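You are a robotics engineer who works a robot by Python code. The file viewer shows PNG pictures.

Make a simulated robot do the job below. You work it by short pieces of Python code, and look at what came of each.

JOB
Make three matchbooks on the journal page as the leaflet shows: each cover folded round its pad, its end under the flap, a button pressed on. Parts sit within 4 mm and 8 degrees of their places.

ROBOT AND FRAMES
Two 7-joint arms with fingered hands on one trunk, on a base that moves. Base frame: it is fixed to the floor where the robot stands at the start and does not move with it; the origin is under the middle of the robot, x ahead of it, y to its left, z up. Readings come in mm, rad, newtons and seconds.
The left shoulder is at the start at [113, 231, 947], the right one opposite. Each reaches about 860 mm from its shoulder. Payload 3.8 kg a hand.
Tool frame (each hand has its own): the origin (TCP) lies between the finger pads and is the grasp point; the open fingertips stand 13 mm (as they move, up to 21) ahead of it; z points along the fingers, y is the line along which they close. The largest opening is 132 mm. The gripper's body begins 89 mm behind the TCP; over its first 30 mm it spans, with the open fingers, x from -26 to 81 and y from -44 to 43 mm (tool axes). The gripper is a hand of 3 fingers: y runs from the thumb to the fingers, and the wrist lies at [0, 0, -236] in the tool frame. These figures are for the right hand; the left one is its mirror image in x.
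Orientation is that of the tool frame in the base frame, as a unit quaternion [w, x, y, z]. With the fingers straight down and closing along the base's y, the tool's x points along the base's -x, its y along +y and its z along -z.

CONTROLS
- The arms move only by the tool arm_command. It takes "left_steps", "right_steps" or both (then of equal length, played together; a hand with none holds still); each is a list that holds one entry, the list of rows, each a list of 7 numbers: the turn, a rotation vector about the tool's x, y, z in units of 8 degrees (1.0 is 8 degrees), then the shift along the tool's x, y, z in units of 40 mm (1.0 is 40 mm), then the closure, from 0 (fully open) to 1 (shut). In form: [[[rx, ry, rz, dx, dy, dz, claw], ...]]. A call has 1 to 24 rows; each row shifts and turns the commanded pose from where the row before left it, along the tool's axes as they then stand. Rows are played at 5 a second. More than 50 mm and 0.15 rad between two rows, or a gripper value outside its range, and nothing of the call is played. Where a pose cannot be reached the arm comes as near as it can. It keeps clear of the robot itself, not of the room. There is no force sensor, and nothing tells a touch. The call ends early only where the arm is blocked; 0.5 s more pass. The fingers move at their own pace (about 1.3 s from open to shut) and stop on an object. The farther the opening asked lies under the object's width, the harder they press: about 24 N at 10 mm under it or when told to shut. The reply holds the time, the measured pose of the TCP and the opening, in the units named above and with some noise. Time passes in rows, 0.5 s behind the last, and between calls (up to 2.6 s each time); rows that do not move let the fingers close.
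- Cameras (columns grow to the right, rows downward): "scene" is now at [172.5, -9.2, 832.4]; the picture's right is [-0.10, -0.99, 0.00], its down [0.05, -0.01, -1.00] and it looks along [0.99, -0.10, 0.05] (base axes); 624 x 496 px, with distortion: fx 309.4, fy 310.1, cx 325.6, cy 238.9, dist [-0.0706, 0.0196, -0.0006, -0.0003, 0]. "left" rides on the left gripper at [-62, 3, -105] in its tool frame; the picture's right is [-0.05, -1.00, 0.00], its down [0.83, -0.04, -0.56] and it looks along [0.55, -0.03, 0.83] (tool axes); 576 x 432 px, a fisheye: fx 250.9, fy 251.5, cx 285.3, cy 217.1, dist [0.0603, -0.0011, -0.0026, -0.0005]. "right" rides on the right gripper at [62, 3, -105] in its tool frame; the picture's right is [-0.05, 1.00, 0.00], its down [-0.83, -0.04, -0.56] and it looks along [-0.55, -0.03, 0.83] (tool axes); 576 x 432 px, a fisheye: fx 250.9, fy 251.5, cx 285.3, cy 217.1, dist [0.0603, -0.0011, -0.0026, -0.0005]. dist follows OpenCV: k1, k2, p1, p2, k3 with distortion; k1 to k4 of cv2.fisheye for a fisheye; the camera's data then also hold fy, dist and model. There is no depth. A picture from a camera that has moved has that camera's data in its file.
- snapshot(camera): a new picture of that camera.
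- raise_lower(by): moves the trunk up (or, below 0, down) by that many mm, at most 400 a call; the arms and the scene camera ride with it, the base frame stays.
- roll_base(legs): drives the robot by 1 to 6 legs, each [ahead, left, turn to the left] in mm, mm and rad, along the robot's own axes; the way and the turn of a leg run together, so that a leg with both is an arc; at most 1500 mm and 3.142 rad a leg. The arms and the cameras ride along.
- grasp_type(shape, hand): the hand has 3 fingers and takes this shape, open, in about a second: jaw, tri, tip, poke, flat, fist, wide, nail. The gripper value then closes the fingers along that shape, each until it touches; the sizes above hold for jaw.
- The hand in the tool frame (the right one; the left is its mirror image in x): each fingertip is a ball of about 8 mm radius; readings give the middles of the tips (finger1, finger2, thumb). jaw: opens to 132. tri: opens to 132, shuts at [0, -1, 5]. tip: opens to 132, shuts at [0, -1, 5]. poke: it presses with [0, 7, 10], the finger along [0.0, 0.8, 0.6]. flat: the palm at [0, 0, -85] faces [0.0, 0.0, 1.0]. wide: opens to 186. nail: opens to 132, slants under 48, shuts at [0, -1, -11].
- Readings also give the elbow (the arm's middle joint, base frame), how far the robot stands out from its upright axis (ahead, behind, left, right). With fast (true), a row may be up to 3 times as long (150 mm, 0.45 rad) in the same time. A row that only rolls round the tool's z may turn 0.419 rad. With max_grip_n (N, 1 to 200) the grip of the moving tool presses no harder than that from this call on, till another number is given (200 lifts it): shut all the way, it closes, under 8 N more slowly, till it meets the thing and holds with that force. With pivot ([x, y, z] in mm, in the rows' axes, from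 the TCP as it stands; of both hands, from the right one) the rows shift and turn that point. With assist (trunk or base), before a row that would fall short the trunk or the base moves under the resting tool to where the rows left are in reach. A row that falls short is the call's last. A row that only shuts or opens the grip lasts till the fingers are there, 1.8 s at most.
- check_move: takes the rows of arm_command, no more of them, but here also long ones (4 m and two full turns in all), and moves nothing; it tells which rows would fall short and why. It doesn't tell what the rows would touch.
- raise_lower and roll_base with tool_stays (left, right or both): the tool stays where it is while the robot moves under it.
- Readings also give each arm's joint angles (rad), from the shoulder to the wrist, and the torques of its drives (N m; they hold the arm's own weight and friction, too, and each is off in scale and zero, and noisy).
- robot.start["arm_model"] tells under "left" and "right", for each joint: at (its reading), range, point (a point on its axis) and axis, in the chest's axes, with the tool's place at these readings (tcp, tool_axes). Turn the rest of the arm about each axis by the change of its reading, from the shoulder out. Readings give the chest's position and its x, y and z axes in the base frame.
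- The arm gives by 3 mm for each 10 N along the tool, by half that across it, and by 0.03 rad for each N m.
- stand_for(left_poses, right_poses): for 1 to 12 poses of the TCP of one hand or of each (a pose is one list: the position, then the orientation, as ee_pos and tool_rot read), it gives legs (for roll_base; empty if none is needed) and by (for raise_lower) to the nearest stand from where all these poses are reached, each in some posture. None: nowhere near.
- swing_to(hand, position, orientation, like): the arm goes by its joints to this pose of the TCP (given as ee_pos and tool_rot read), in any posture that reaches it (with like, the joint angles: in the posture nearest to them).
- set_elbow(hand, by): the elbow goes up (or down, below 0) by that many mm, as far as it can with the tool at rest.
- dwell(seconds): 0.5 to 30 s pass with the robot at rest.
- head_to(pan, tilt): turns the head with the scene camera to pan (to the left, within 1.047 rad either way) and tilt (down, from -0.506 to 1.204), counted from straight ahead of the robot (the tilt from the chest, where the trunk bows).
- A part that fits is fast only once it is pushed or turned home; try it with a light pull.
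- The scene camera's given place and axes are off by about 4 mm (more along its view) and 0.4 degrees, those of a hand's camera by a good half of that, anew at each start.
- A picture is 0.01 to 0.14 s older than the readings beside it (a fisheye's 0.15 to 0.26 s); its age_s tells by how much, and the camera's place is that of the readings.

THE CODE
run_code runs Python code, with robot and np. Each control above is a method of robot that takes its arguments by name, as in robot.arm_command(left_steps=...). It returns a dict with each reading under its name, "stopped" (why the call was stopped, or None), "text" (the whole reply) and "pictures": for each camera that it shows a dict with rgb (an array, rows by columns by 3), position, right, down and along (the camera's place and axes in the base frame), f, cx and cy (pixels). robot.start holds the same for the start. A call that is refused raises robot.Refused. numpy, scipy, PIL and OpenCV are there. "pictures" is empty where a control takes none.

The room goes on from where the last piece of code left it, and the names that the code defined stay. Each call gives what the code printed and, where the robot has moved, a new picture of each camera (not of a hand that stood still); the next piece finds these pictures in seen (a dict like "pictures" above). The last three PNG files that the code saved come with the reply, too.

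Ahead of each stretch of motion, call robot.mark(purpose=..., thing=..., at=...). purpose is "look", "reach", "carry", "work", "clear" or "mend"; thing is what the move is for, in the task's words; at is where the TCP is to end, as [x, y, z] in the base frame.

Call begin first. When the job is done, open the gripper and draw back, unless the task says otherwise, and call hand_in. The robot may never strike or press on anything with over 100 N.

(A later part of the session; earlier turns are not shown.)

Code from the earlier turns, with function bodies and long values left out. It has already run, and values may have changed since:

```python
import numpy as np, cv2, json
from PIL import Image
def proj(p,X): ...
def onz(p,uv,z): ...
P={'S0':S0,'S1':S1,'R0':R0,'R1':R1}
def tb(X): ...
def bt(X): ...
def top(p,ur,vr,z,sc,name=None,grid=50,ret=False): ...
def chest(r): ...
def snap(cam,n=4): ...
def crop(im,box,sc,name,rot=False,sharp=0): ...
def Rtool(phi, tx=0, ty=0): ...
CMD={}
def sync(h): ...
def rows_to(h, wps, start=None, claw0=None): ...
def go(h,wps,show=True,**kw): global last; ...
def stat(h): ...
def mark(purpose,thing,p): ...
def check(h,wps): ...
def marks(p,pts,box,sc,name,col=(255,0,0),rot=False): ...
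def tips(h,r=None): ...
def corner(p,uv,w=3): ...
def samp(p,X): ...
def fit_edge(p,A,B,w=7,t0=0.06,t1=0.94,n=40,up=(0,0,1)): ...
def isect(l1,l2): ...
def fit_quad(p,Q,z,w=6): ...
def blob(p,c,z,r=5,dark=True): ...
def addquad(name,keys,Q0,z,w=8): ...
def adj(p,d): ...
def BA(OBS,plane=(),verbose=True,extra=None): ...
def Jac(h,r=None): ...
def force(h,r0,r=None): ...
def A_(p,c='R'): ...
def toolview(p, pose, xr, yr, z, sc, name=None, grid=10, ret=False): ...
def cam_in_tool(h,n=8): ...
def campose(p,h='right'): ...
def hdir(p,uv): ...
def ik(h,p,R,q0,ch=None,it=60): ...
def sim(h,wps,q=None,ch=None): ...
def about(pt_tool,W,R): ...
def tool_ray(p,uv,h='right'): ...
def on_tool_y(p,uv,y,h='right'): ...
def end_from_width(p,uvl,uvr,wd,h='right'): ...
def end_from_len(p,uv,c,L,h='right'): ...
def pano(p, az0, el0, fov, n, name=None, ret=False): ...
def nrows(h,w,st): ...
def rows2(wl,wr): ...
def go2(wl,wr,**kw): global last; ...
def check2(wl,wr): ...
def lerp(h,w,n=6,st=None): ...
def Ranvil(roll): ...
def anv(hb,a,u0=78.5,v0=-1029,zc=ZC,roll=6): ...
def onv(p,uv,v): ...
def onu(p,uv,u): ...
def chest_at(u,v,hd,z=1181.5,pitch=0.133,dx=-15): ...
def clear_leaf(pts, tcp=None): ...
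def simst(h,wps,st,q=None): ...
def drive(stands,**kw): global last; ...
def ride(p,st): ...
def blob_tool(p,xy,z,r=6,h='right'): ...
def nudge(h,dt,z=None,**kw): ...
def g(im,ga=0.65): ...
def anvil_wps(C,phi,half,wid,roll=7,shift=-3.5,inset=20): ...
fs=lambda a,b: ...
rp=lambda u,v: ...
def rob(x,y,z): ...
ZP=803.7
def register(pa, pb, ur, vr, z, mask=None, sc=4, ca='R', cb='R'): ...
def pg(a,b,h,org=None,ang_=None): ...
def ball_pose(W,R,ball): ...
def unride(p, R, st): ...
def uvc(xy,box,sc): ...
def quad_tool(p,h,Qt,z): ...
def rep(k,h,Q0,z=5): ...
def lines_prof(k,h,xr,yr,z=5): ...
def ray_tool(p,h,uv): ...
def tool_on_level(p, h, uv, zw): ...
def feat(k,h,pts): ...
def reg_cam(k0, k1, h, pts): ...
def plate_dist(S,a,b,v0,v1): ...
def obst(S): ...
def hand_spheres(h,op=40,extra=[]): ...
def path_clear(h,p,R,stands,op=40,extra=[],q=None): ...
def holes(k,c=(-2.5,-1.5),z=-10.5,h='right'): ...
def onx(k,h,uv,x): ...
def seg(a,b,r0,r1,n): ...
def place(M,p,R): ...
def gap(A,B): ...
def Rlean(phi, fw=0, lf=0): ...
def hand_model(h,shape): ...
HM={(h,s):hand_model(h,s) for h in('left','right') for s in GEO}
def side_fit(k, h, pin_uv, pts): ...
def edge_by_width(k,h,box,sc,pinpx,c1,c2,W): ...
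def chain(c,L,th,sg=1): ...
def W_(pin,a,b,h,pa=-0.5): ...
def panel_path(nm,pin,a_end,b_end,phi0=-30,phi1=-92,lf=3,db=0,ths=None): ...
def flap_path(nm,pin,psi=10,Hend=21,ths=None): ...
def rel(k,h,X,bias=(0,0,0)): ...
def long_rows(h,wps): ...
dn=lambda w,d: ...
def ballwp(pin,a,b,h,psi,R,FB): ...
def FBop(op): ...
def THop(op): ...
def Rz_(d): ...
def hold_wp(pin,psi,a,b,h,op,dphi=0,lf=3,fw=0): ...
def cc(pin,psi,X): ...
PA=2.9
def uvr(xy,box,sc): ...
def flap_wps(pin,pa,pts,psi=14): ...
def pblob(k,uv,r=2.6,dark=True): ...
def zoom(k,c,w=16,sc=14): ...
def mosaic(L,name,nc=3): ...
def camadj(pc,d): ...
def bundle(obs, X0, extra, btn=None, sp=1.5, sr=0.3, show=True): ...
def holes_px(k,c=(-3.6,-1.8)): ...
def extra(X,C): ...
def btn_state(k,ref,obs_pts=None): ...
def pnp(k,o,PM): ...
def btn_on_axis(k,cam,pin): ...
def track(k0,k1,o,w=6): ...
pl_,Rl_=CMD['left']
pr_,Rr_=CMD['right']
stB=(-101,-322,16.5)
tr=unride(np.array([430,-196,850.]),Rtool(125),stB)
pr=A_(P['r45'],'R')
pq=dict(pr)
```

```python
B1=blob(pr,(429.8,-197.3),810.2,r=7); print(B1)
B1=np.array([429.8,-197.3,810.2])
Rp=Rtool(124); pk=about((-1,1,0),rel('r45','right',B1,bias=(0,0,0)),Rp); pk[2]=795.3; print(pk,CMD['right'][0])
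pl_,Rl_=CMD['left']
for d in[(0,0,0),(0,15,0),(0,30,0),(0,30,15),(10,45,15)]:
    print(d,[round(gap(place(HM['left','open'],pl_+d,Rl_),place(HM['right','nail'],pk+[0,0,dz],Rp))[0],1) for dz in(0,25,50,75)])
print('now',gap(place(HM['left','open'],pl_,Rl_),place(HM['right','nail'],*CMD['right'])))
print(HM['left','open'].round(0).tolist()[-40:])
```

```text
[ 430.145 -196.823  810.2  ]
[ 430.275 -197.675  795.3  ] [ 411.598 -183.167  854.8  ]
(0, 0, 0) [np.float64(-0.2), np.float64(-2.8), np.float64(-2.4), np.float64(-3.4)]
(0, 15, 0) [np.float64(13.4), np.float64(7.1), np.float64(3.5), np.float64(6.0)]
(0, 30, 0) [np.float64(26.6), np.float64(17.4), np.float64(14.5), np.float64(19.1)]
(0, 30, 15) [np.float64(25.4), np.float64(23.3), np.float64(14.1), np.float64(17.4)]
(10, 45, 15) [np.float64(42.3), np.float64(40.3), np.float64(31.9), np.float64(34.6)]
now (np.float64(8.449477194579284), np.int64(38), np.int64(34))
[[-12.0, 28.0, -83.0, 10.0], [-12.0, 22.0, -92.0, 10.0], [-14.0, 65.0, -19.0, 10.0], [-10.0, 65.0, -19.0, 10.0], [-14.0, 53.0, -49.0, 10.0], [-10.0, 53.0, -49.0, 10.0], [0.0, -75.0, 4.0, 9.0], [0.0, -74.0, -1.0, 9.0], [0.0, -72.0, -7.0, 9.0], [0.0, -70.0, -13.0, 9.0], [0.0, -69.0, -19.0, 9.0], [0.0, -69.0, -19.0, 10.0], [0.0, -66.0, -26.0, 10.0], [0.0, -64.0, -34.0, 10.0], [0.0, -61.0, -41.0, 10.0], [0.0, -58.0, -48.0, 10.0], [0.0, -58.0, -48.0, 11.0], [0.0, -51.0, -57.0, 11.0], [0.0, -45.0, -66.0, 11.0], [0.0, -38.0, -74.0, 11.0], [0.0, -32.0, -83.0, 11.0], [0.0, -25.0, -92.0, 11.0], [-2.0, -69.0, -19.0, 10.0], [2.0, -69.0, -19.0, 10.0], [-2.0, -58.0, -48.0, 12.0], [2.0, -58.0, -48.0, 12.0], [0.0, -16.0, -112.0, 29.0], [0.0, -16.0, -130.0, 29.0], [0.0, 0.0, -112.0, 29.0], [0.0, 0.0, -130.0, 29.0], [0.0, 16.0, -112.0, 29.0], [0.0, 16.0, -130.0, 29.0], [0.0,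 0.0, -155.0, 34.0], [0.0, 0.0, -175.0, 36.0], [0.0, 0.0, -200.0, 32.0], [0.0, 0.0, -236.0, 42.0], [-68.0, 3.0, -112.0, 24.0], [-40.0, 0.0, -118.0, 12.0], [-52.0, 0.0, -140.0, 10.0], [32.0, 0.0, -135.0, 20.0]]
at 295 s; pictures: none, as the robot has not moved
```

```python
pr_,Rr_=CMD['right']
go2([dict(p=pl_+[12,35,10],n=2),dict(),dict()],[dict(p=pr_+(np.r_[pk[:2],812]-pr_)*0.3,n=2),dict(p=np.r_[pk[:2],810],R=Rp,n=2),dict(n=1)])
P['r46']=snap('right',6)
pr=A_(P['r46'],'R'); pq=dict(pr); pq['rgb']=g(pr['rgb']); P0,R0_=campose(P['r46'],'right')
zt=(R0_.T@(np.array([430,-197,810.2])-P0))[2]; print('z tool',zt,P0,CMD['right'][0])
c0=(R0_.T@(np.array([430,-197,810.2])-P0))[:2]
print(holes('r46',c0,zt))
toolview(pq,(P0,R0_),(-30,30),(-40,40),zt,10,'a.png',grid=5)
```

```text
t 296.4 left tcp [435.5 -44.4 897.1] err [ 0.  -0.2  1.8] roterr [ 0.1 -0.1  0. ] open 131.8 tips [[-12.4, 74.1, 4.7], [11.5, 74.3, 5.2], [0.1, -74.9, 4.1]] 
   q [1.604, 0.581, -1.48, 0.948, 1.726, -1.353, -0.887] tau [17.54, 5.08, 5.65, -1.22, 0.05, 0.03, -0.08] elbow [ 152.   52. 1186.] chest [-117. -326. 1182.]
t 296.4 right tcp [ 430.8 -198.7  811.1] err [ 0.5 -1.   1.1] roterr [ 0.1 -0.1  0.1] open 32.4 tips [[12.1, 24.2, -11.9], [-12.7, 24.9, -10.7], [0.3, -25.1, -12.1]] 
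   q [1.588, 0.353, -1.662, 0.946, 1.724, -1.19, -0.997] tau [18.52, 4.57, 5.06, 0.62, -0.22, 0.05, 0.16] elbow [ 298. -444. 1150.] chest [-117. -326. 1182.]
z tool 1.2106408053176587 [ 428.1   -196.84   811.404] [ 430.275 -197.675  810.   ]
(array([-2.65, -0.56]), np.float64(3.894), 4)
at 296 s; pictures: scene, right, left, a.png
```

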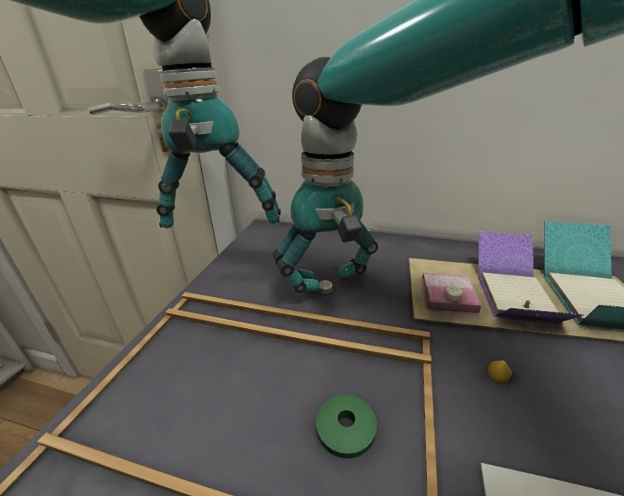

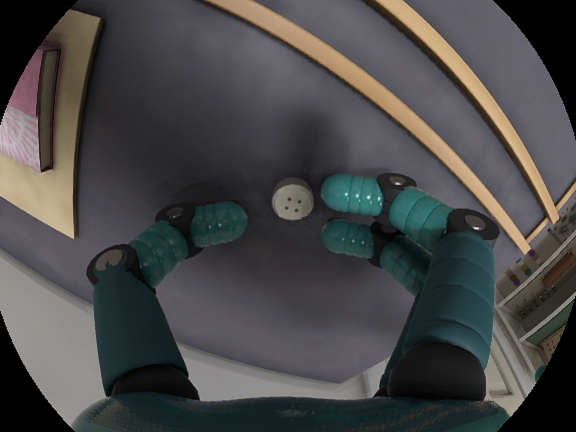

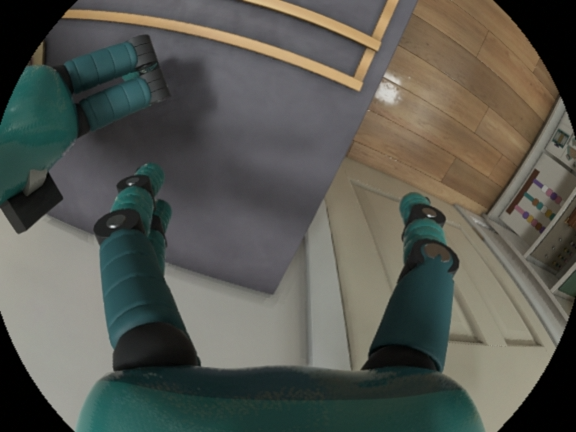

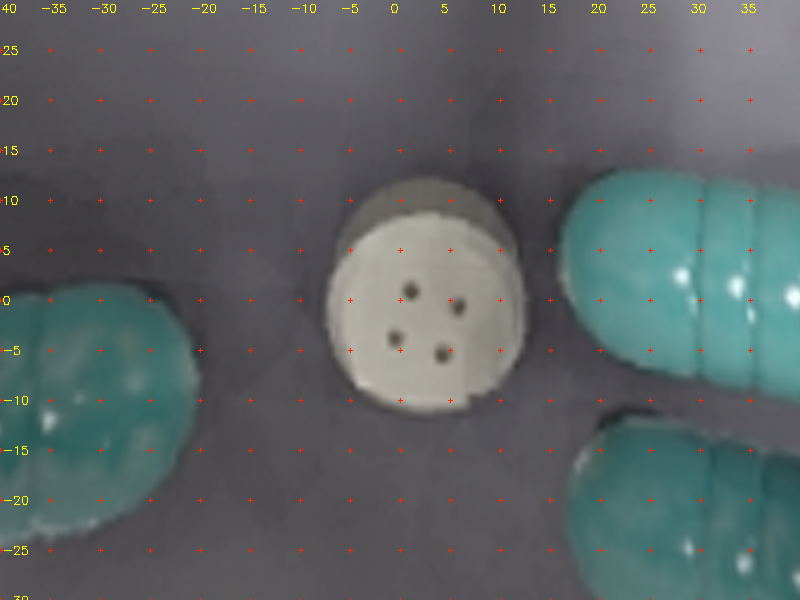

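```python
w=nudge('right',(-1.3,1.7),802); p2=np.r_[w['p'][:2],795.3]
mark('reach','button for the purple matchbook',p2)
go('right',[w,dict(p=p2,n=2)])
go('right',[dict(c=1.0),dict(n=3)],max_grip_n=6)
P['r47']=snap('right',4); print(holes('r47',(-3.6,-1.8)))
crop(g(P['r47']['rgb']),(220,160,360,270),6,'a.png',rot=True)
```

```text
t 297.3 right tcp [ 431.  -195.8  797.7] err [ 0.6 -0.3  2.4] roterr [ 0.  -0.1  0.2] open 32.4 tips [[12.1, 24.2, -11.9], [-12.7, 24.9, -10.7], [0.3, -25.1, -12.1]] 
   q [1.564, 0.321, -1.662, 0.897, 1.716, -1.18, -1.016] tau [17.8, 4.44, 5.14, 0.82, -0.25, 0.04, 0.15] elbow [ 293. -436. 1144.] chest [-117. -326. 1182.]
t 298.6 right tcp [ 431.  -195.8  798. ] err [ 0.6 -0.3  2.7] roterr [ 0.  -0.1  0.2] open 11.8 tips [[11.7, 11.5, -10.3], [-12.3, 11.9, -11.0], [-0.2, -18.6, -12.1]] 
   q [1.564, 0.321, -1.662, 0.897, 1.714, -1.18, -1.014] tau [17.39, 3.5, 4.78, 0.38, -0.29, -0.04, 0.08] elbow [ 293. -436. 1144.] chest [-117. -326. 1182.]
(array([-2.76, -0.82]), np.float64(3.637), 4)
at 299 s; pictures: scene, right, a.png
```

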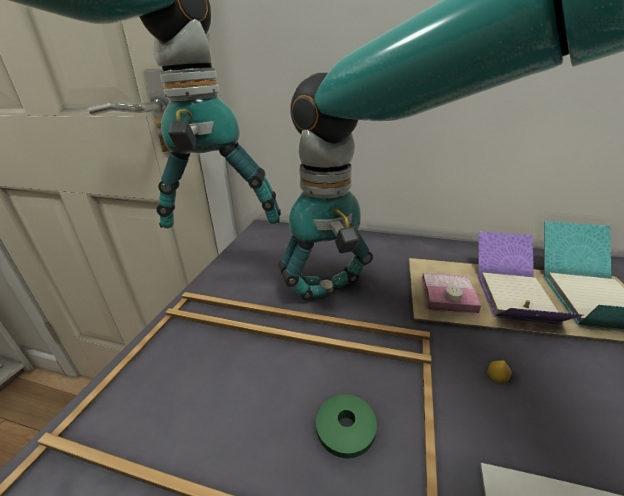

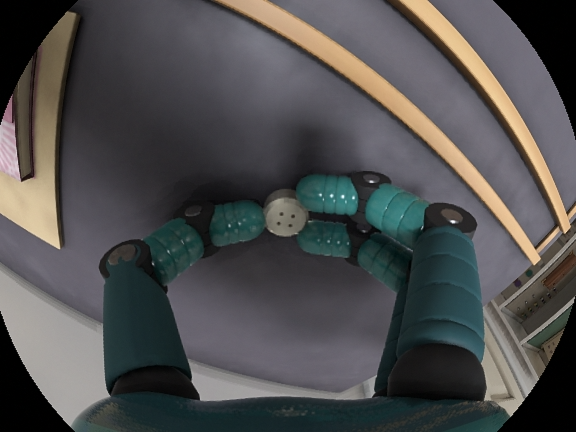

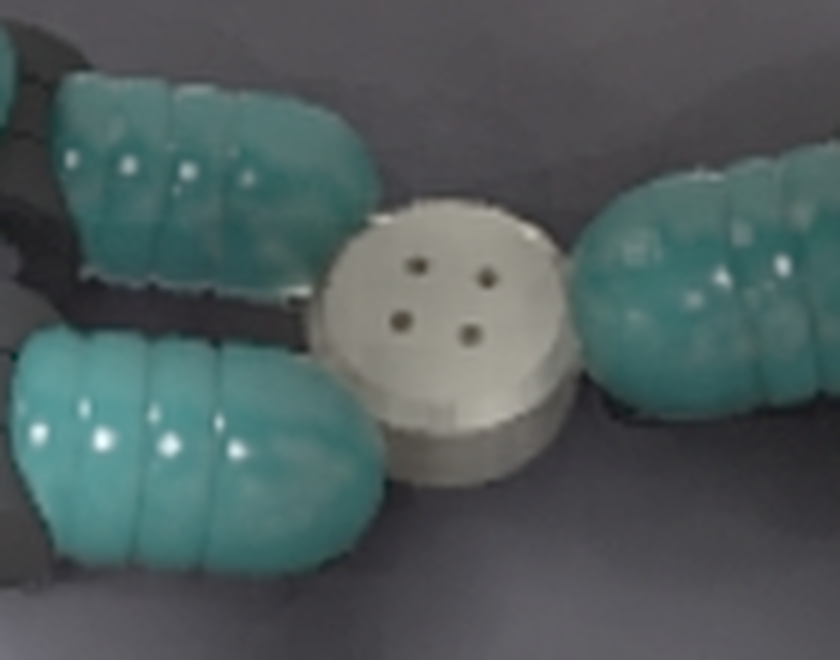

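```python
stP=(-100,-419,-5)
pinP=np.array([433.5,-454.3])
wait=flap_wps(pinP,PA,[(-66,58)])[0]; tr=unride(wait['p'],wait['R'],stP); print(wait['p'],tr['p'])
p,R=CMD['right']
mark('carry','button for the purple matchbook',wait['p'])
go('right',[dict(p=p+[0,0,8]),dict(p=p+[0,0,16]),dict(p=p+[0,0,24]),dict(n=1)])
P['r48']=snap('right',4); print(holes('r48',(-3.6,-1.8)))
crop(g(P['r48']['rgb']),(220,160,360,270),6,'a.png',rot=True)
def fold_wps(pin,pa,pts):
    out=[]
    for a,b,h,phi,lf,fw in pts:
        R=Rz_(pa)@Rlean(phi,fw,lf); out.append(dict(p=about(FBop(132),W_(pin,a,b,h,pa),R),R=R))
    return out
ptsP=[(131,0,72,-35,0,0),(131,0,42,-35,0,0),(120,0,50,-41,0,0),(108,0,56,-48,0,0),(95,0,60,-56,0,0),(83,0,62,-64,0,0),(69,0,63,-73,0,0),(54,0,60.4,-83,1,0),(41,0,54,-93,2,0),(38,0,42,-97,2.5,0),(38,0,30,-98,2.5,0),(38,0,20,-98,2.5,0)]
simst('left',fold_wps(pinP,PA,ptsP),stP)
simst('right',[wait]+flap_wps(pinP,PA,[(-58,20),(0,6)]),stP)
```

```text
[ 365.77  -456.309  858.5  ] [ 346.414 -193.58   858.5  ]
t 299.6 right tcp [ 430.4 -195.2  821.2] err [-0.   0.3  1.9] roterr [ 0.2 -0.2  0.2] open 11.3 tips [[12.4, 12.6, -10.7], [-11.8, 12.9, -10.9], [0.4, -16.0, -13.0]] 
   q [1.595, 0.358, -1.642, 0.955, 1.717, -1.21, -0.99] tau [18.18, 4.14, 5.71, 0.22, -0.07, -0.09, 0.05] elbow [ 297. -442. 1157.] chest [-117. -326. 1182.]
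(array([-3.14, -0.62]), np.float64(3.638), 4)
[ 508. -398.  881.] q [ 1.64  0.37 -1.53  0.68  1.75 -1.37  0.16] e 0.0 elbow [ 268. -228. 1173.] wrist [ 508. -398. 1117.] sh [ -52. -186. 1197.] leaf 177
[ 508. -398.  851.] q [ 1.59  0.32 -1.54  0.62  1.74 -1.33  0.12] e 0.0 elbow [ 265. -237. 1154.] wrist [ 508. -398. 1087.] sh [ -52. -186. 1196.] leaf 161
[ 503. -393.  859.] q [ 1.6   0.38 -1.54  0.73  1.73 -1.33  0.07] e 0.0 elbow [ 268. -220. 1162.] wrist [ 503. -393. 1095.] sh [ -52. -186. 1196.] leaf 177
[ 498. -388.  865.] q [ 1.61  0.43 -1.54  0.81  1.72 -1.33 -0.01] e 0.0 elbow [ 270. -206. 1169.] wrist [ 498. -388. 1101.] sh [ -52. -186. 1196.] leaf 188
[ 494. -383.  869.] q [ 1.61  0.46 -1.54  0.87  1.72 -1.33 -0.13] e 0.0 elbow [ 271. -195. 1173.] wrist [ 494. -383. 1105.] sh [ -52. -186. 1196.] leaf 196
[ 491. -380.  871.] q [ 1.61  0.49 -1.54  0.91  1.71 -1.33 -0.25] e 0.1 elbow [ 271. -188. 1175.] wrist [ 491. -379. 1107.] sh [ -52. -186. 1196.] leaf 200
[ 489. -377.  872.] q [ 1.61  0.5  -1.53  0.94  1.7  -1.33 -0.39] e 0.1 elbow [ 271. -183. 1176.] wrist [ 489. -377. 1108.] sh [ -52. -186. 1196.] leaf 203
[ 487. -377.  868.] q [ 1.59  0.52 -1.52  0.96  1.7  -1.31 -0.56] e 0.0 elbow [ 271. -177. 1173.] wrist [ 486. -372. 1104.] sh [ -52. -186. 1196.] leaf 204
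[ 487. -378.  860.] q [ 1.57  0.52 -1.51  0.96  1.69 -1.29 -0.74] e 0.0 elbow [ 271. -175. 1168.] wrist [ 486. -370. 1096.] sh [ -52. -185. 1196.] leaf 203
[ 489. -379.  848.] q [ 1.55  0.5  -1.51  0.93  1.69 -1.27 -0.83] e 0.0 elbow [ 270. -179. 1159.] wrist [ 488. -369. 1084.] sh [ -52. -185. 1195.] leaf 197
[ 490. -380.  836.] q [ 1.54  0.48 -1.52  0.89  1.69 -1.26 -0.87] e 0.0 elbow [ 269. -184. 1151.] wrist [ 490. -369. 1072.] sh [ -52. -185. 1195.] leaf 192
[ 490. -380.  826.] q [ 1.52  0.46 -1.52  0.87  1.68 -1.25 -0.88] e 0.1 elbow [ 268. -186. 1145.] wrist [ 489. -369. 1062.] sh [ -52. -185. 1195.] leaf 188
[ 366. -456.  858.] q [ 1.7   0.48 -1.66  1.41  1.68 -1.2  -0.7 ] e 0.0 elbow [ 228. -700. 1199.] wrist [ 366. -456. 1095.] sh [ -93. -657. 1198.] leaf 125
[ 374. -456.  820.] q [ 1.64  0.42 -1.68  1.32  1.65 -1.16 -0.74] e 0.0 elbow [ 228. -690. 1174.] wrist [ 374. -456. 1057.] sh [ -93. -657. 1197.] leaf 104
[ 432. -453.  806.] q [ 1.59  0.27 -1.65  0.91  1.71 -1.2  -1.01] e 0.0 elbow [ 227. -645. 1146.] wrist [ 432. -453. 1043.] sh [ -93. -657. 1196.] leaf 84
at 300 s; pictures: scene, right, a.png
```

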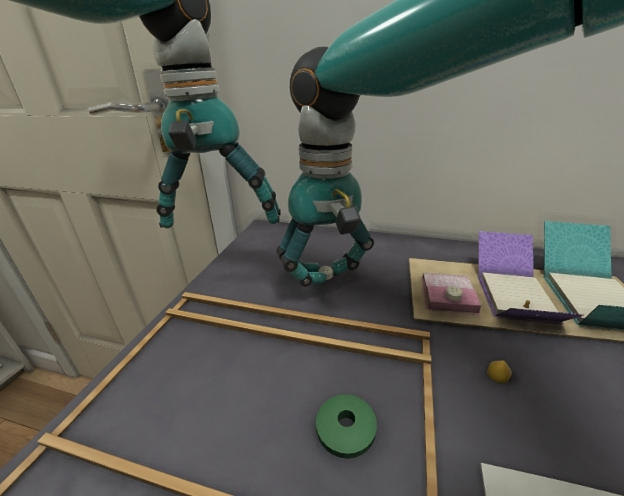

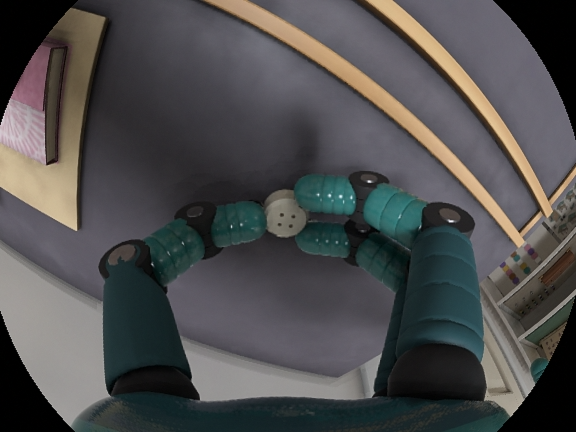

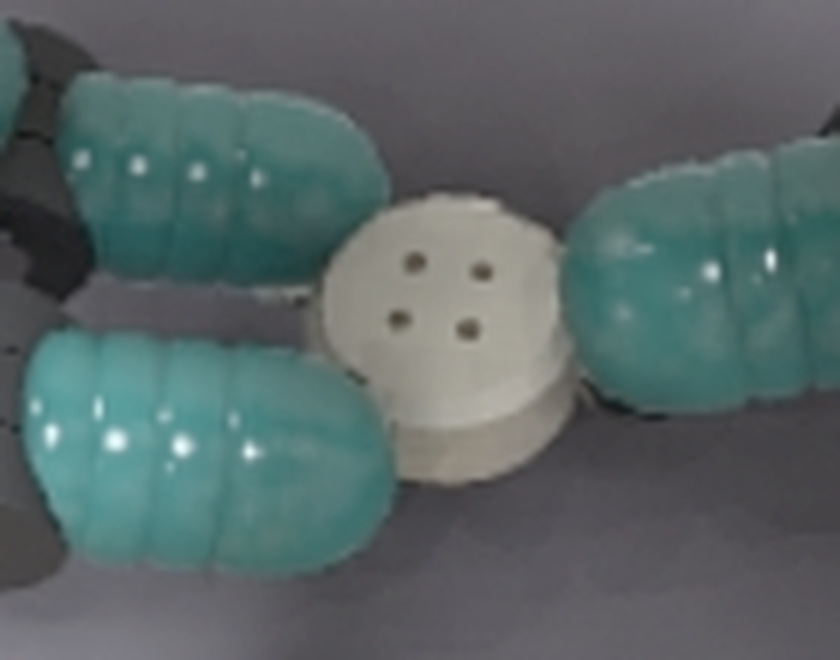

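```python
fP=fold_wps(pinP,PA,ptsP)
l0=dict(fP[0]); l0['p']=l0['p']+[0,0,4]
tl=unride(l0['p'],l0['R'],stP); print(tl['p'])
print('gap',[round(gap(place(HM['left','open'],w['p'],w['R']),place(HM['right','nail'],wait['p'],wait['R']))[0]) for w in fP])
print('gap on way',[round(gap(place(HM['left','open'],a['p'],a['R']),place(HM['right','nail'],b['p'],b['R']))[0]) for a,b in zip(lerp('left',tl,8),lerp('right',tr,8))])
path_clear('left',tl['p'],tl['R'],[stP],132); path_clear('right',tr['p'],tr['R'],[stP],20)
print(check2([tl],[tr]))
```

```text
[458.29  -88.232 884.7  ]
gap [35, 41, 26, 14, 7, 6, 10, 20, 32, 38, 41, 39]
gap on way [43, 46, 31, 20, 9, 7, 17, 35]
left ik e 0.0 [ 1.64  0.36 -1.53  0.68  1.75 -1.37  0.16] {'front': 121, 'strut': 121, 'match': 238, 'wall': 29, 'table': 70, 'base u max': -97}
right ik e 0.0 [ 1.69  0.49 -1.66  1.42  1.67 -1.2  -0.7 ] {'front': 68, 'strut': 57, 'match': 223, 'wall': 183, 'table': 43, 'base u max': -97}
8 rows
every row is in reach
left fingertips at the last pose, as now bent (base frame): [[1350.0, 364.0, 880.0], [1349.0, 388.0, 880.0], [1201.0, 373.0, 881.0]]
right fingertips at the last pose, as now bent (base frame): [[1171.0, 247.0, 870.0], [1187.0, 265.0, 870.0], [1201.0, 237.0, 872.0]]
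at 300 s; pictures: scene
```

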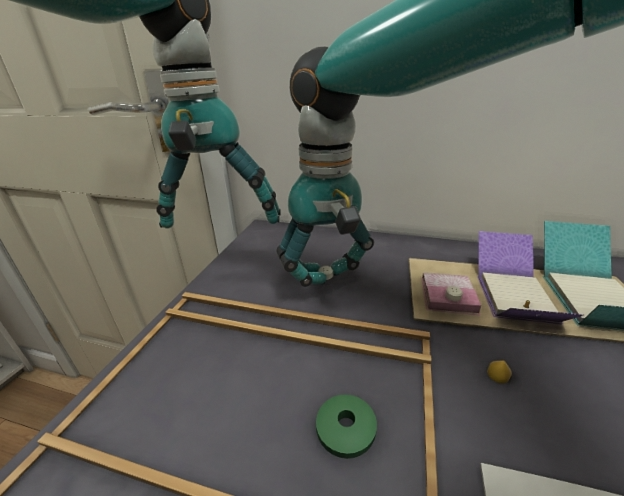

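```python
wait=flap_wps(pinP,PA,[(-80,56)])[0]; tr=unride(wait['p'],wait['R'],stP)
print('gap',[round(gap(place(HM['left','open'],w['p'],w['R']),place(HM['right','nail'],wait['p'],wait['R']))[0]) for w in fP])
LL=lerp('left',tl,8); RR=lerp('right',tr,5)+[tr]*3
print('gap on way',[round(gap(place(HM['left','open'],a['p'],a['R']),place(HM['right','nail'],b['p'],b['R']))[0]) for a,b in zip(LL,RR)])
path_clear('right',tr['p'],tr['R'],[stP],20)
mark('carry','button for the purple matchbook',wait['p'])
go2(LL,RR)
drive([stP])
P['r49']=snap('right',6); P['l54']=snap('left',6); print(holes('r49',(-3.6,-1.8)))
pl=A_(P['l54'],'L'); pl['rgb']=g(pl['rgb'])
top(pl,(380,600),(-560,-340),ZP+9.4,4.5,'a.png',grid=20)
```

```text
gap [49, 53, 39, 27, 19, 17, 19, 26, 38, 46, 52, 51]
gap on way [48, 47, 36, 26, 31, 34, 40, 49]
right ik e 0.1 [ 1.69  0.51 -1.67  1.49  1.66 -1.19 -0.65] {'front': 64, 'strut': 43, 'match': 226, 'wall': 197, 'table': 41, 'base u max': -97}
t 301.9 left tcp [457.7 -87.1 884.9] err [-0.6  1.1  0.2] roterr [0.  0.  0.1] open 131.8 tips [[-12.4, 74.1, 4.7], [11.5, 74.3, 5.2], [0.1, -74.9, 4.1]] 
   q [1.642, 0.368, -1.534, 0.693, 1.747, -1.37, 0.169] tau [17.78, 5.03, 4.71, -1.18, 0.16, -0.05, -0.11] elbow [ 172.  -12. 1175.] chest [-117. -326. 1182.]
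t 301.9 right tcp [ 335.  -200.8  856.7] err [ 1.3 -1.5  0.2] roterr [-0.1  0.1 -0.2] open 11.3 tips [[12.4, 12.6, -10.7], [-12.5, 12.5, -11.6], [-0.4, -16.1, -11.6]] 
   q [1.705, 0.503, -1.681, 1.48, 1.672, -1.178, -0.654] tau [16.75, 4.33, 6.47, 0.58, -0.17, -0.04, 0.07] elbow [ 306. -475. 1205.] chest [-117. -326. 1182.]
t 303.8 stopped None base uv [ -99.4 -417.5] hd -5.1 chest z 1181.2 out [685.0, 280.0, 310.0, 329.0]
  left tcp [ 507.  -398.3  885. ] open 131.8 jaw q [1.642, 0.368, -1.534, 0.695, 1.747, -1.37, 0.168] elbow [ 266. -226. 1176.]
  right tcp [ 351.3 -457.3  856.7] open 10.5 nail q [1.705, 0.501, -1.681, 1.478, 1.672, -1.178, -0.654] elbow [ 226. -705. 1201.]
(array([-3.08, -1.06]), np.float64(3.638), 4)
at 304 s; pictures: scene, right, left, a.png
```

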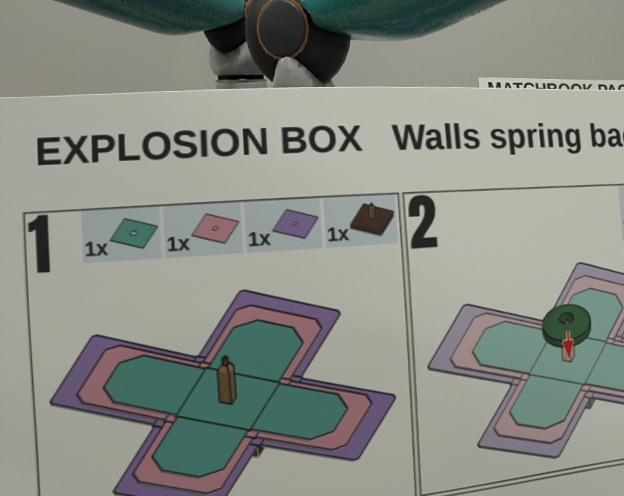

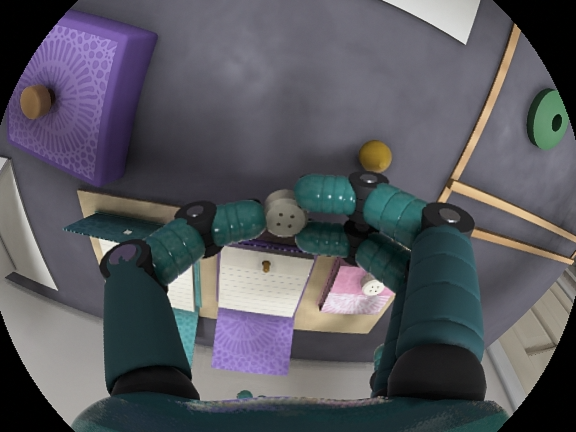

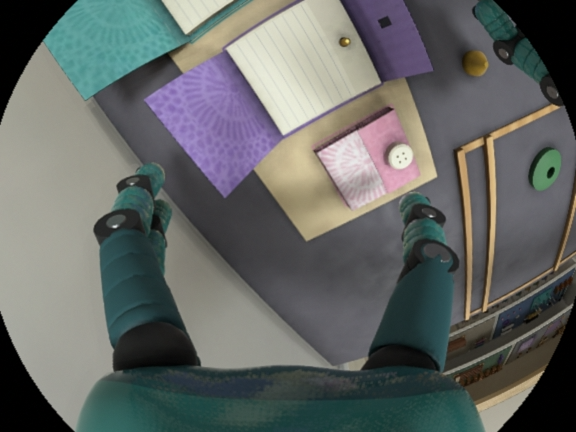

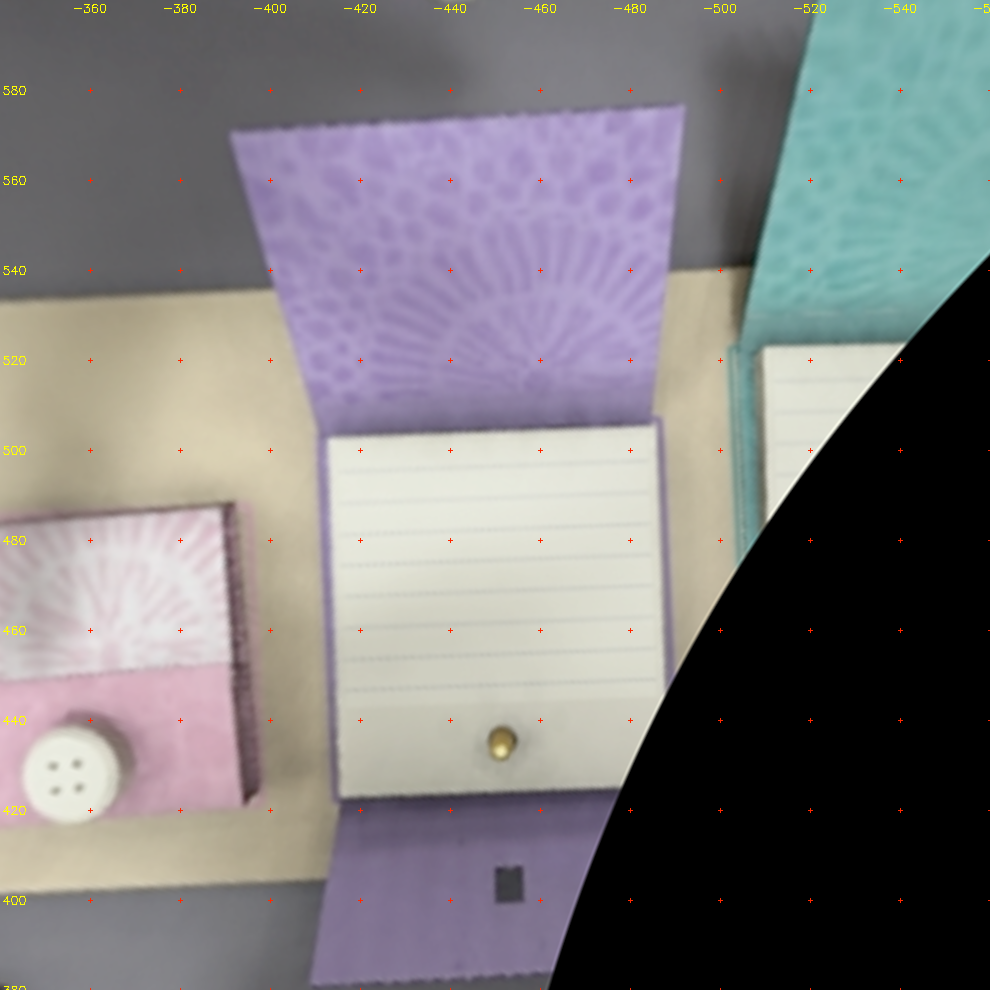

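```python
pl=A_(P['l54'],'L')
pn=tb(onz(pl,proj(pl,bt((434.7,-451.4,ZP+9.4))),819)); print(pn)
c1=proj(pl,bt((600-131/4.5,-340-231/4.5,ZP+9.4))); c2=proj(pl,bt((600-104/4.5,-340-686/4.5,ZP+9.4)))
for z in(850,853,856,859):
    A,B=tb(onz(pl,c1,z)),tb(onz(pl,c2,z)); print(z,np.linalg.norm(A-B).round(1),cc(pn,PA,(A+B)/2).round(1),np.degrees(np.arctan2(B[0]-A[0],A[1]-B[1])).round(1))
print('pad w',np.linalg.norm(np.array([328,437])-[656,425])/4.5)
pinPL=rel('l54','left',pn,bias=(0,2,0)); print(pinPL,campose(P['l54'],'left')[0],CMD['left'][0])
for t in tips('left'): print(cc(pinPL,PA,t))
print(proj(pl,bt(tips('left'))))
```

```text
[ 436.106 -451.516  819.   ]
850 80.5 [118.1   1.   46.3] 3.4
853 78.8 [116.5   0.8  49.3] 3.4
856 77.1 [114.9   0.7  52.3] 3.4
859 75.4 [113.3   0.6  55.3] 3.4
pad w 72.93765306457222
[ 434.251 -450.932  817.48 ] [ 510.718 -400.064  886.469] [ 507.018 -398.274  885.   ]
[129.045  -3.626  76.594]
[142.879  15.866  76.2  ]
[13.966 91.842 77.151]
[[148.208 173.341]
 [157.145 211.304]
 [419.97  206.617]]
at 304 s; pictures: none, as the robot has not moved
```

```python
pinPL=np.array([434.0,-452.2]); PA=3.0
from scipy.interpolate import PchipInterpolator
def smooth(pts,step=7):
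    A=np.array(pts,float); s=np.r_[0,np.cumsum(np.linalg.norm(np.diff(A[:,:3],axis=0),axis=1))]
    n=int(np.ceil(s[-1]/step)); return PchipInterpolator(s,A)(np.linspace(0,s[-1],n+1)[1:])
ptsP=[(129,0,48,-35,0,0),(126,0,42,-36,0,0),(118,0,47,-41,0,0),(107,0,54,-48,0,0),(95,0,59,-56,0,0),(83,0,61.5,-64,0,0),(69,0,62.5,-73,0,0),(54,0,60,-83,1,0),(41,0,54,-93,2,0),(38,0,42,-97,2.5,0),(38,0,30,-98,2.5,0),(38,0,20,-98,2.5,0)]
SP=smooth(ptsP); fP=fold_wps(pinPL,PA,SP); i1=int(np.argmin(np.abs(SP[:,0]-72)))+1; print(len(SP),i1)
mark('work','purple cover end panel',fP[-1]['p'])
go('left',[dict(fold_wps(pinPL,PA,[ptsP[0]])[0],n=2)]+fP[:i1]+[dict(n=1)])
print(cc(pinPL,PA,tips('left')[0]))
P['l55']=snap('left',6); P['r50']=snap('right',6)
pl=A_(P['l55'],'L'); pl['rgb']=g(pl['rgb'])
top(pl,(380,600),(-560,-340),ZP+9.4,4.5,'a.png',grid=20)
crop(g(P['r50']['rgb']),(170,200,390,400),4.5,'b.png',rot=True)
```

```text
19 9
t 306.3 left tcp [ 489.6 -376.7  870.7] err [-0.3 -1.  -0.3] roterr [ 0.1  0.1 -0. ] open 131.8 tips [[-12.4, 74.1, 4.7], [11.5, 74.3, 5.2], [0.1, -74.9, 4.1]] 
   q [1.604, 0.496, -1.532, 0.922, 1.707, -1.33, -0.332] tau [17.62, 5.57, 5.77, -1.07, 0.05, -0.08, -0.12] elbow [ 272. -184. 1176.] chest [-116. -415. 1181.]
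[74.035 -1.207 62.129]
at 306 s; pictures: scene, left, a.png, b.png
```

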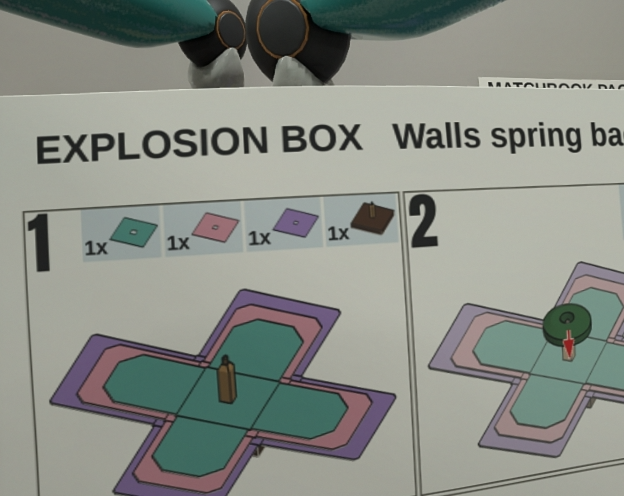

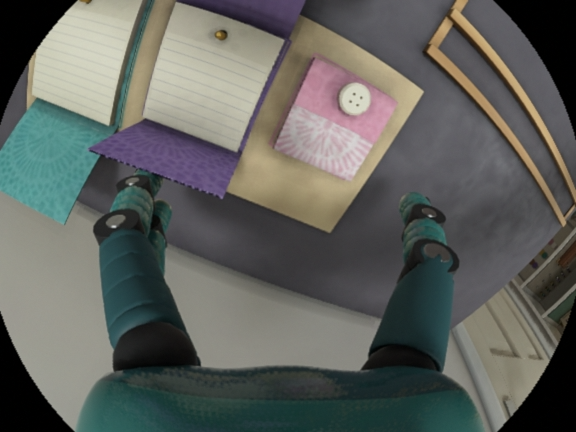

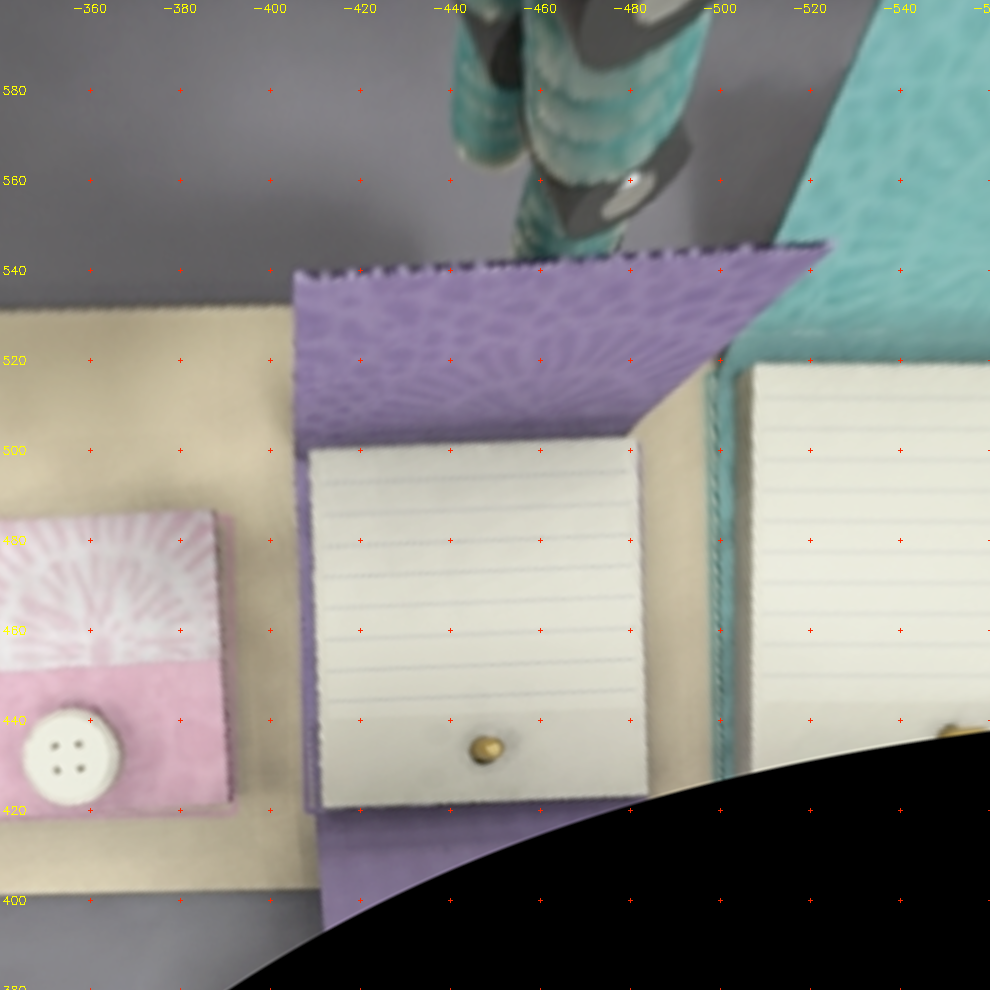

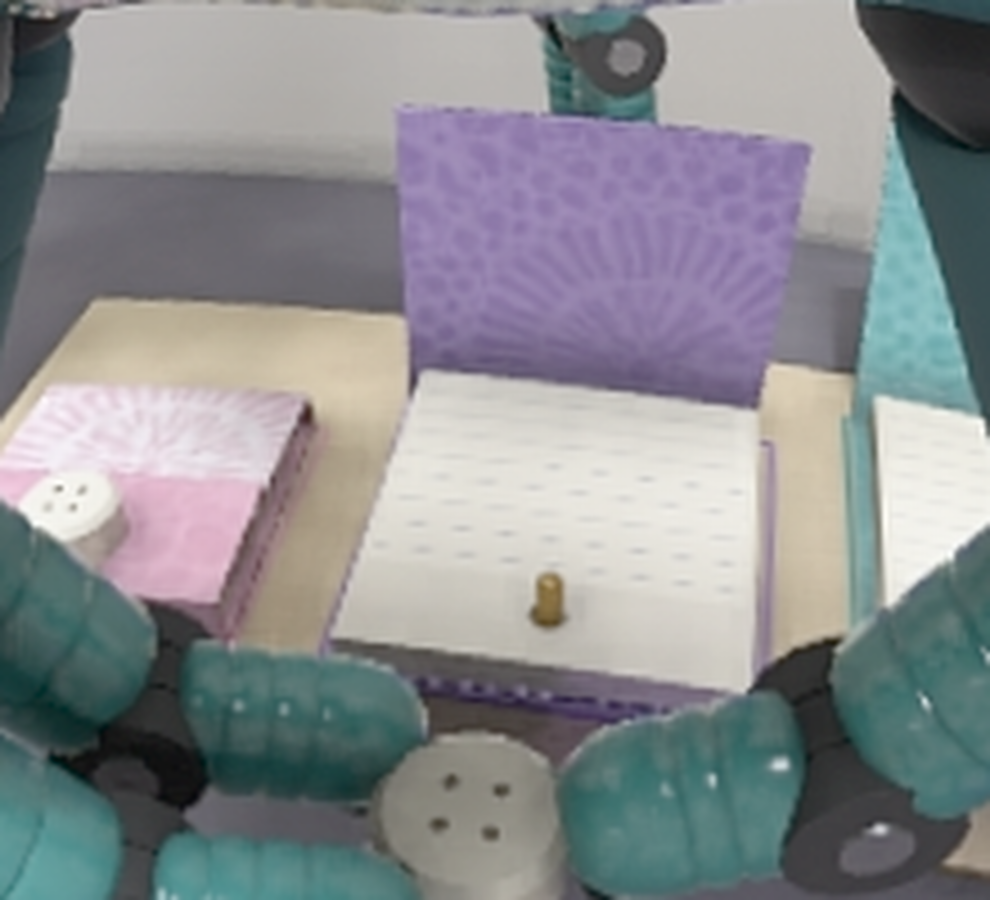

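```python
ims=[]
for k in('r49','r50'):
    pr=A_(P[k],'R'); pr['rgb']=g(pr['rgb']); ims.append(top(pr,(300,580),(-680,-280),ZP,2.6,grid=20,ret=True))
Image.fromarray(np.vstack(ims)).save('a.png')
```

```text
at 306 s; pictures: a.png
```

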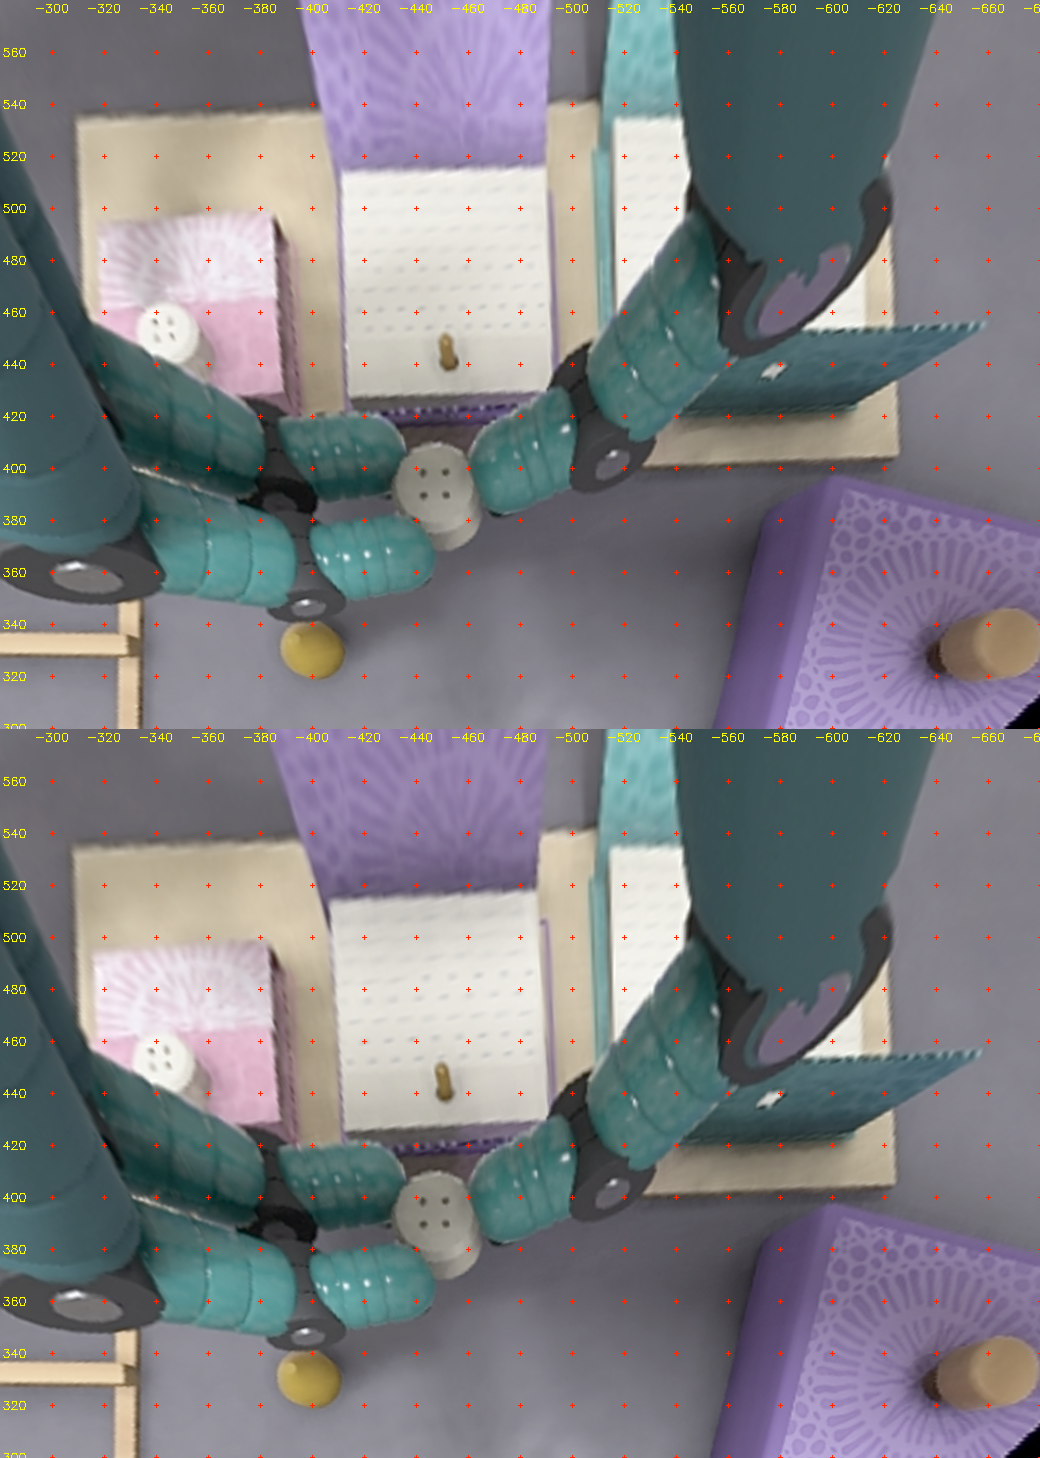

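```python
pinPL=np.array([433.8,-451.8]); PA=2.5
fP=fold_wps(pinPL,PA,SP)
go('left',fP[i1:]+[dict(n=1)])
for t in tips('left'): print(cc(pinPL,PA,t))
P['l56']=snap('left',6); P['r51']=snap('right',6)
pl=A_(P['l56'],'L'); pl['rgb']=g(pl['rgb'])
top(pl,(380,600),(-560,-340),ZP+11,4.5,'a.png',grid=20)
crop(g(P['r51']['rgb']),(170,200,390,400),4.5,'b.png',rot=True)
```

```text
t 308.8 left tcp [ 490.6 -379.6  825.5] err [-0.2 -2.1 -0.1] roterr [-0.4  0.4 -0.1] open 131.8 tips [[-12.4, 74.1, 4.7], [11.5, 74.3, 5.2], [0.1, -74.9, 4.1]] 
   q [1.508, 0.457, -1.48, 0.853, 1.658, -1.265, -0.897] tau [17.1, 5.23, 4.8, -0.87, 0.03, 0.0, -0.08] elbow [ 267. -183. 1139.] chest [-116. -415. 1181.]
[37.225 -2.106 20.823]
[60.858 -5.673 20.312]
[ 70.42  143.525  13.959]
at 309 s; pictures: scene, left, a.png, b.png
```

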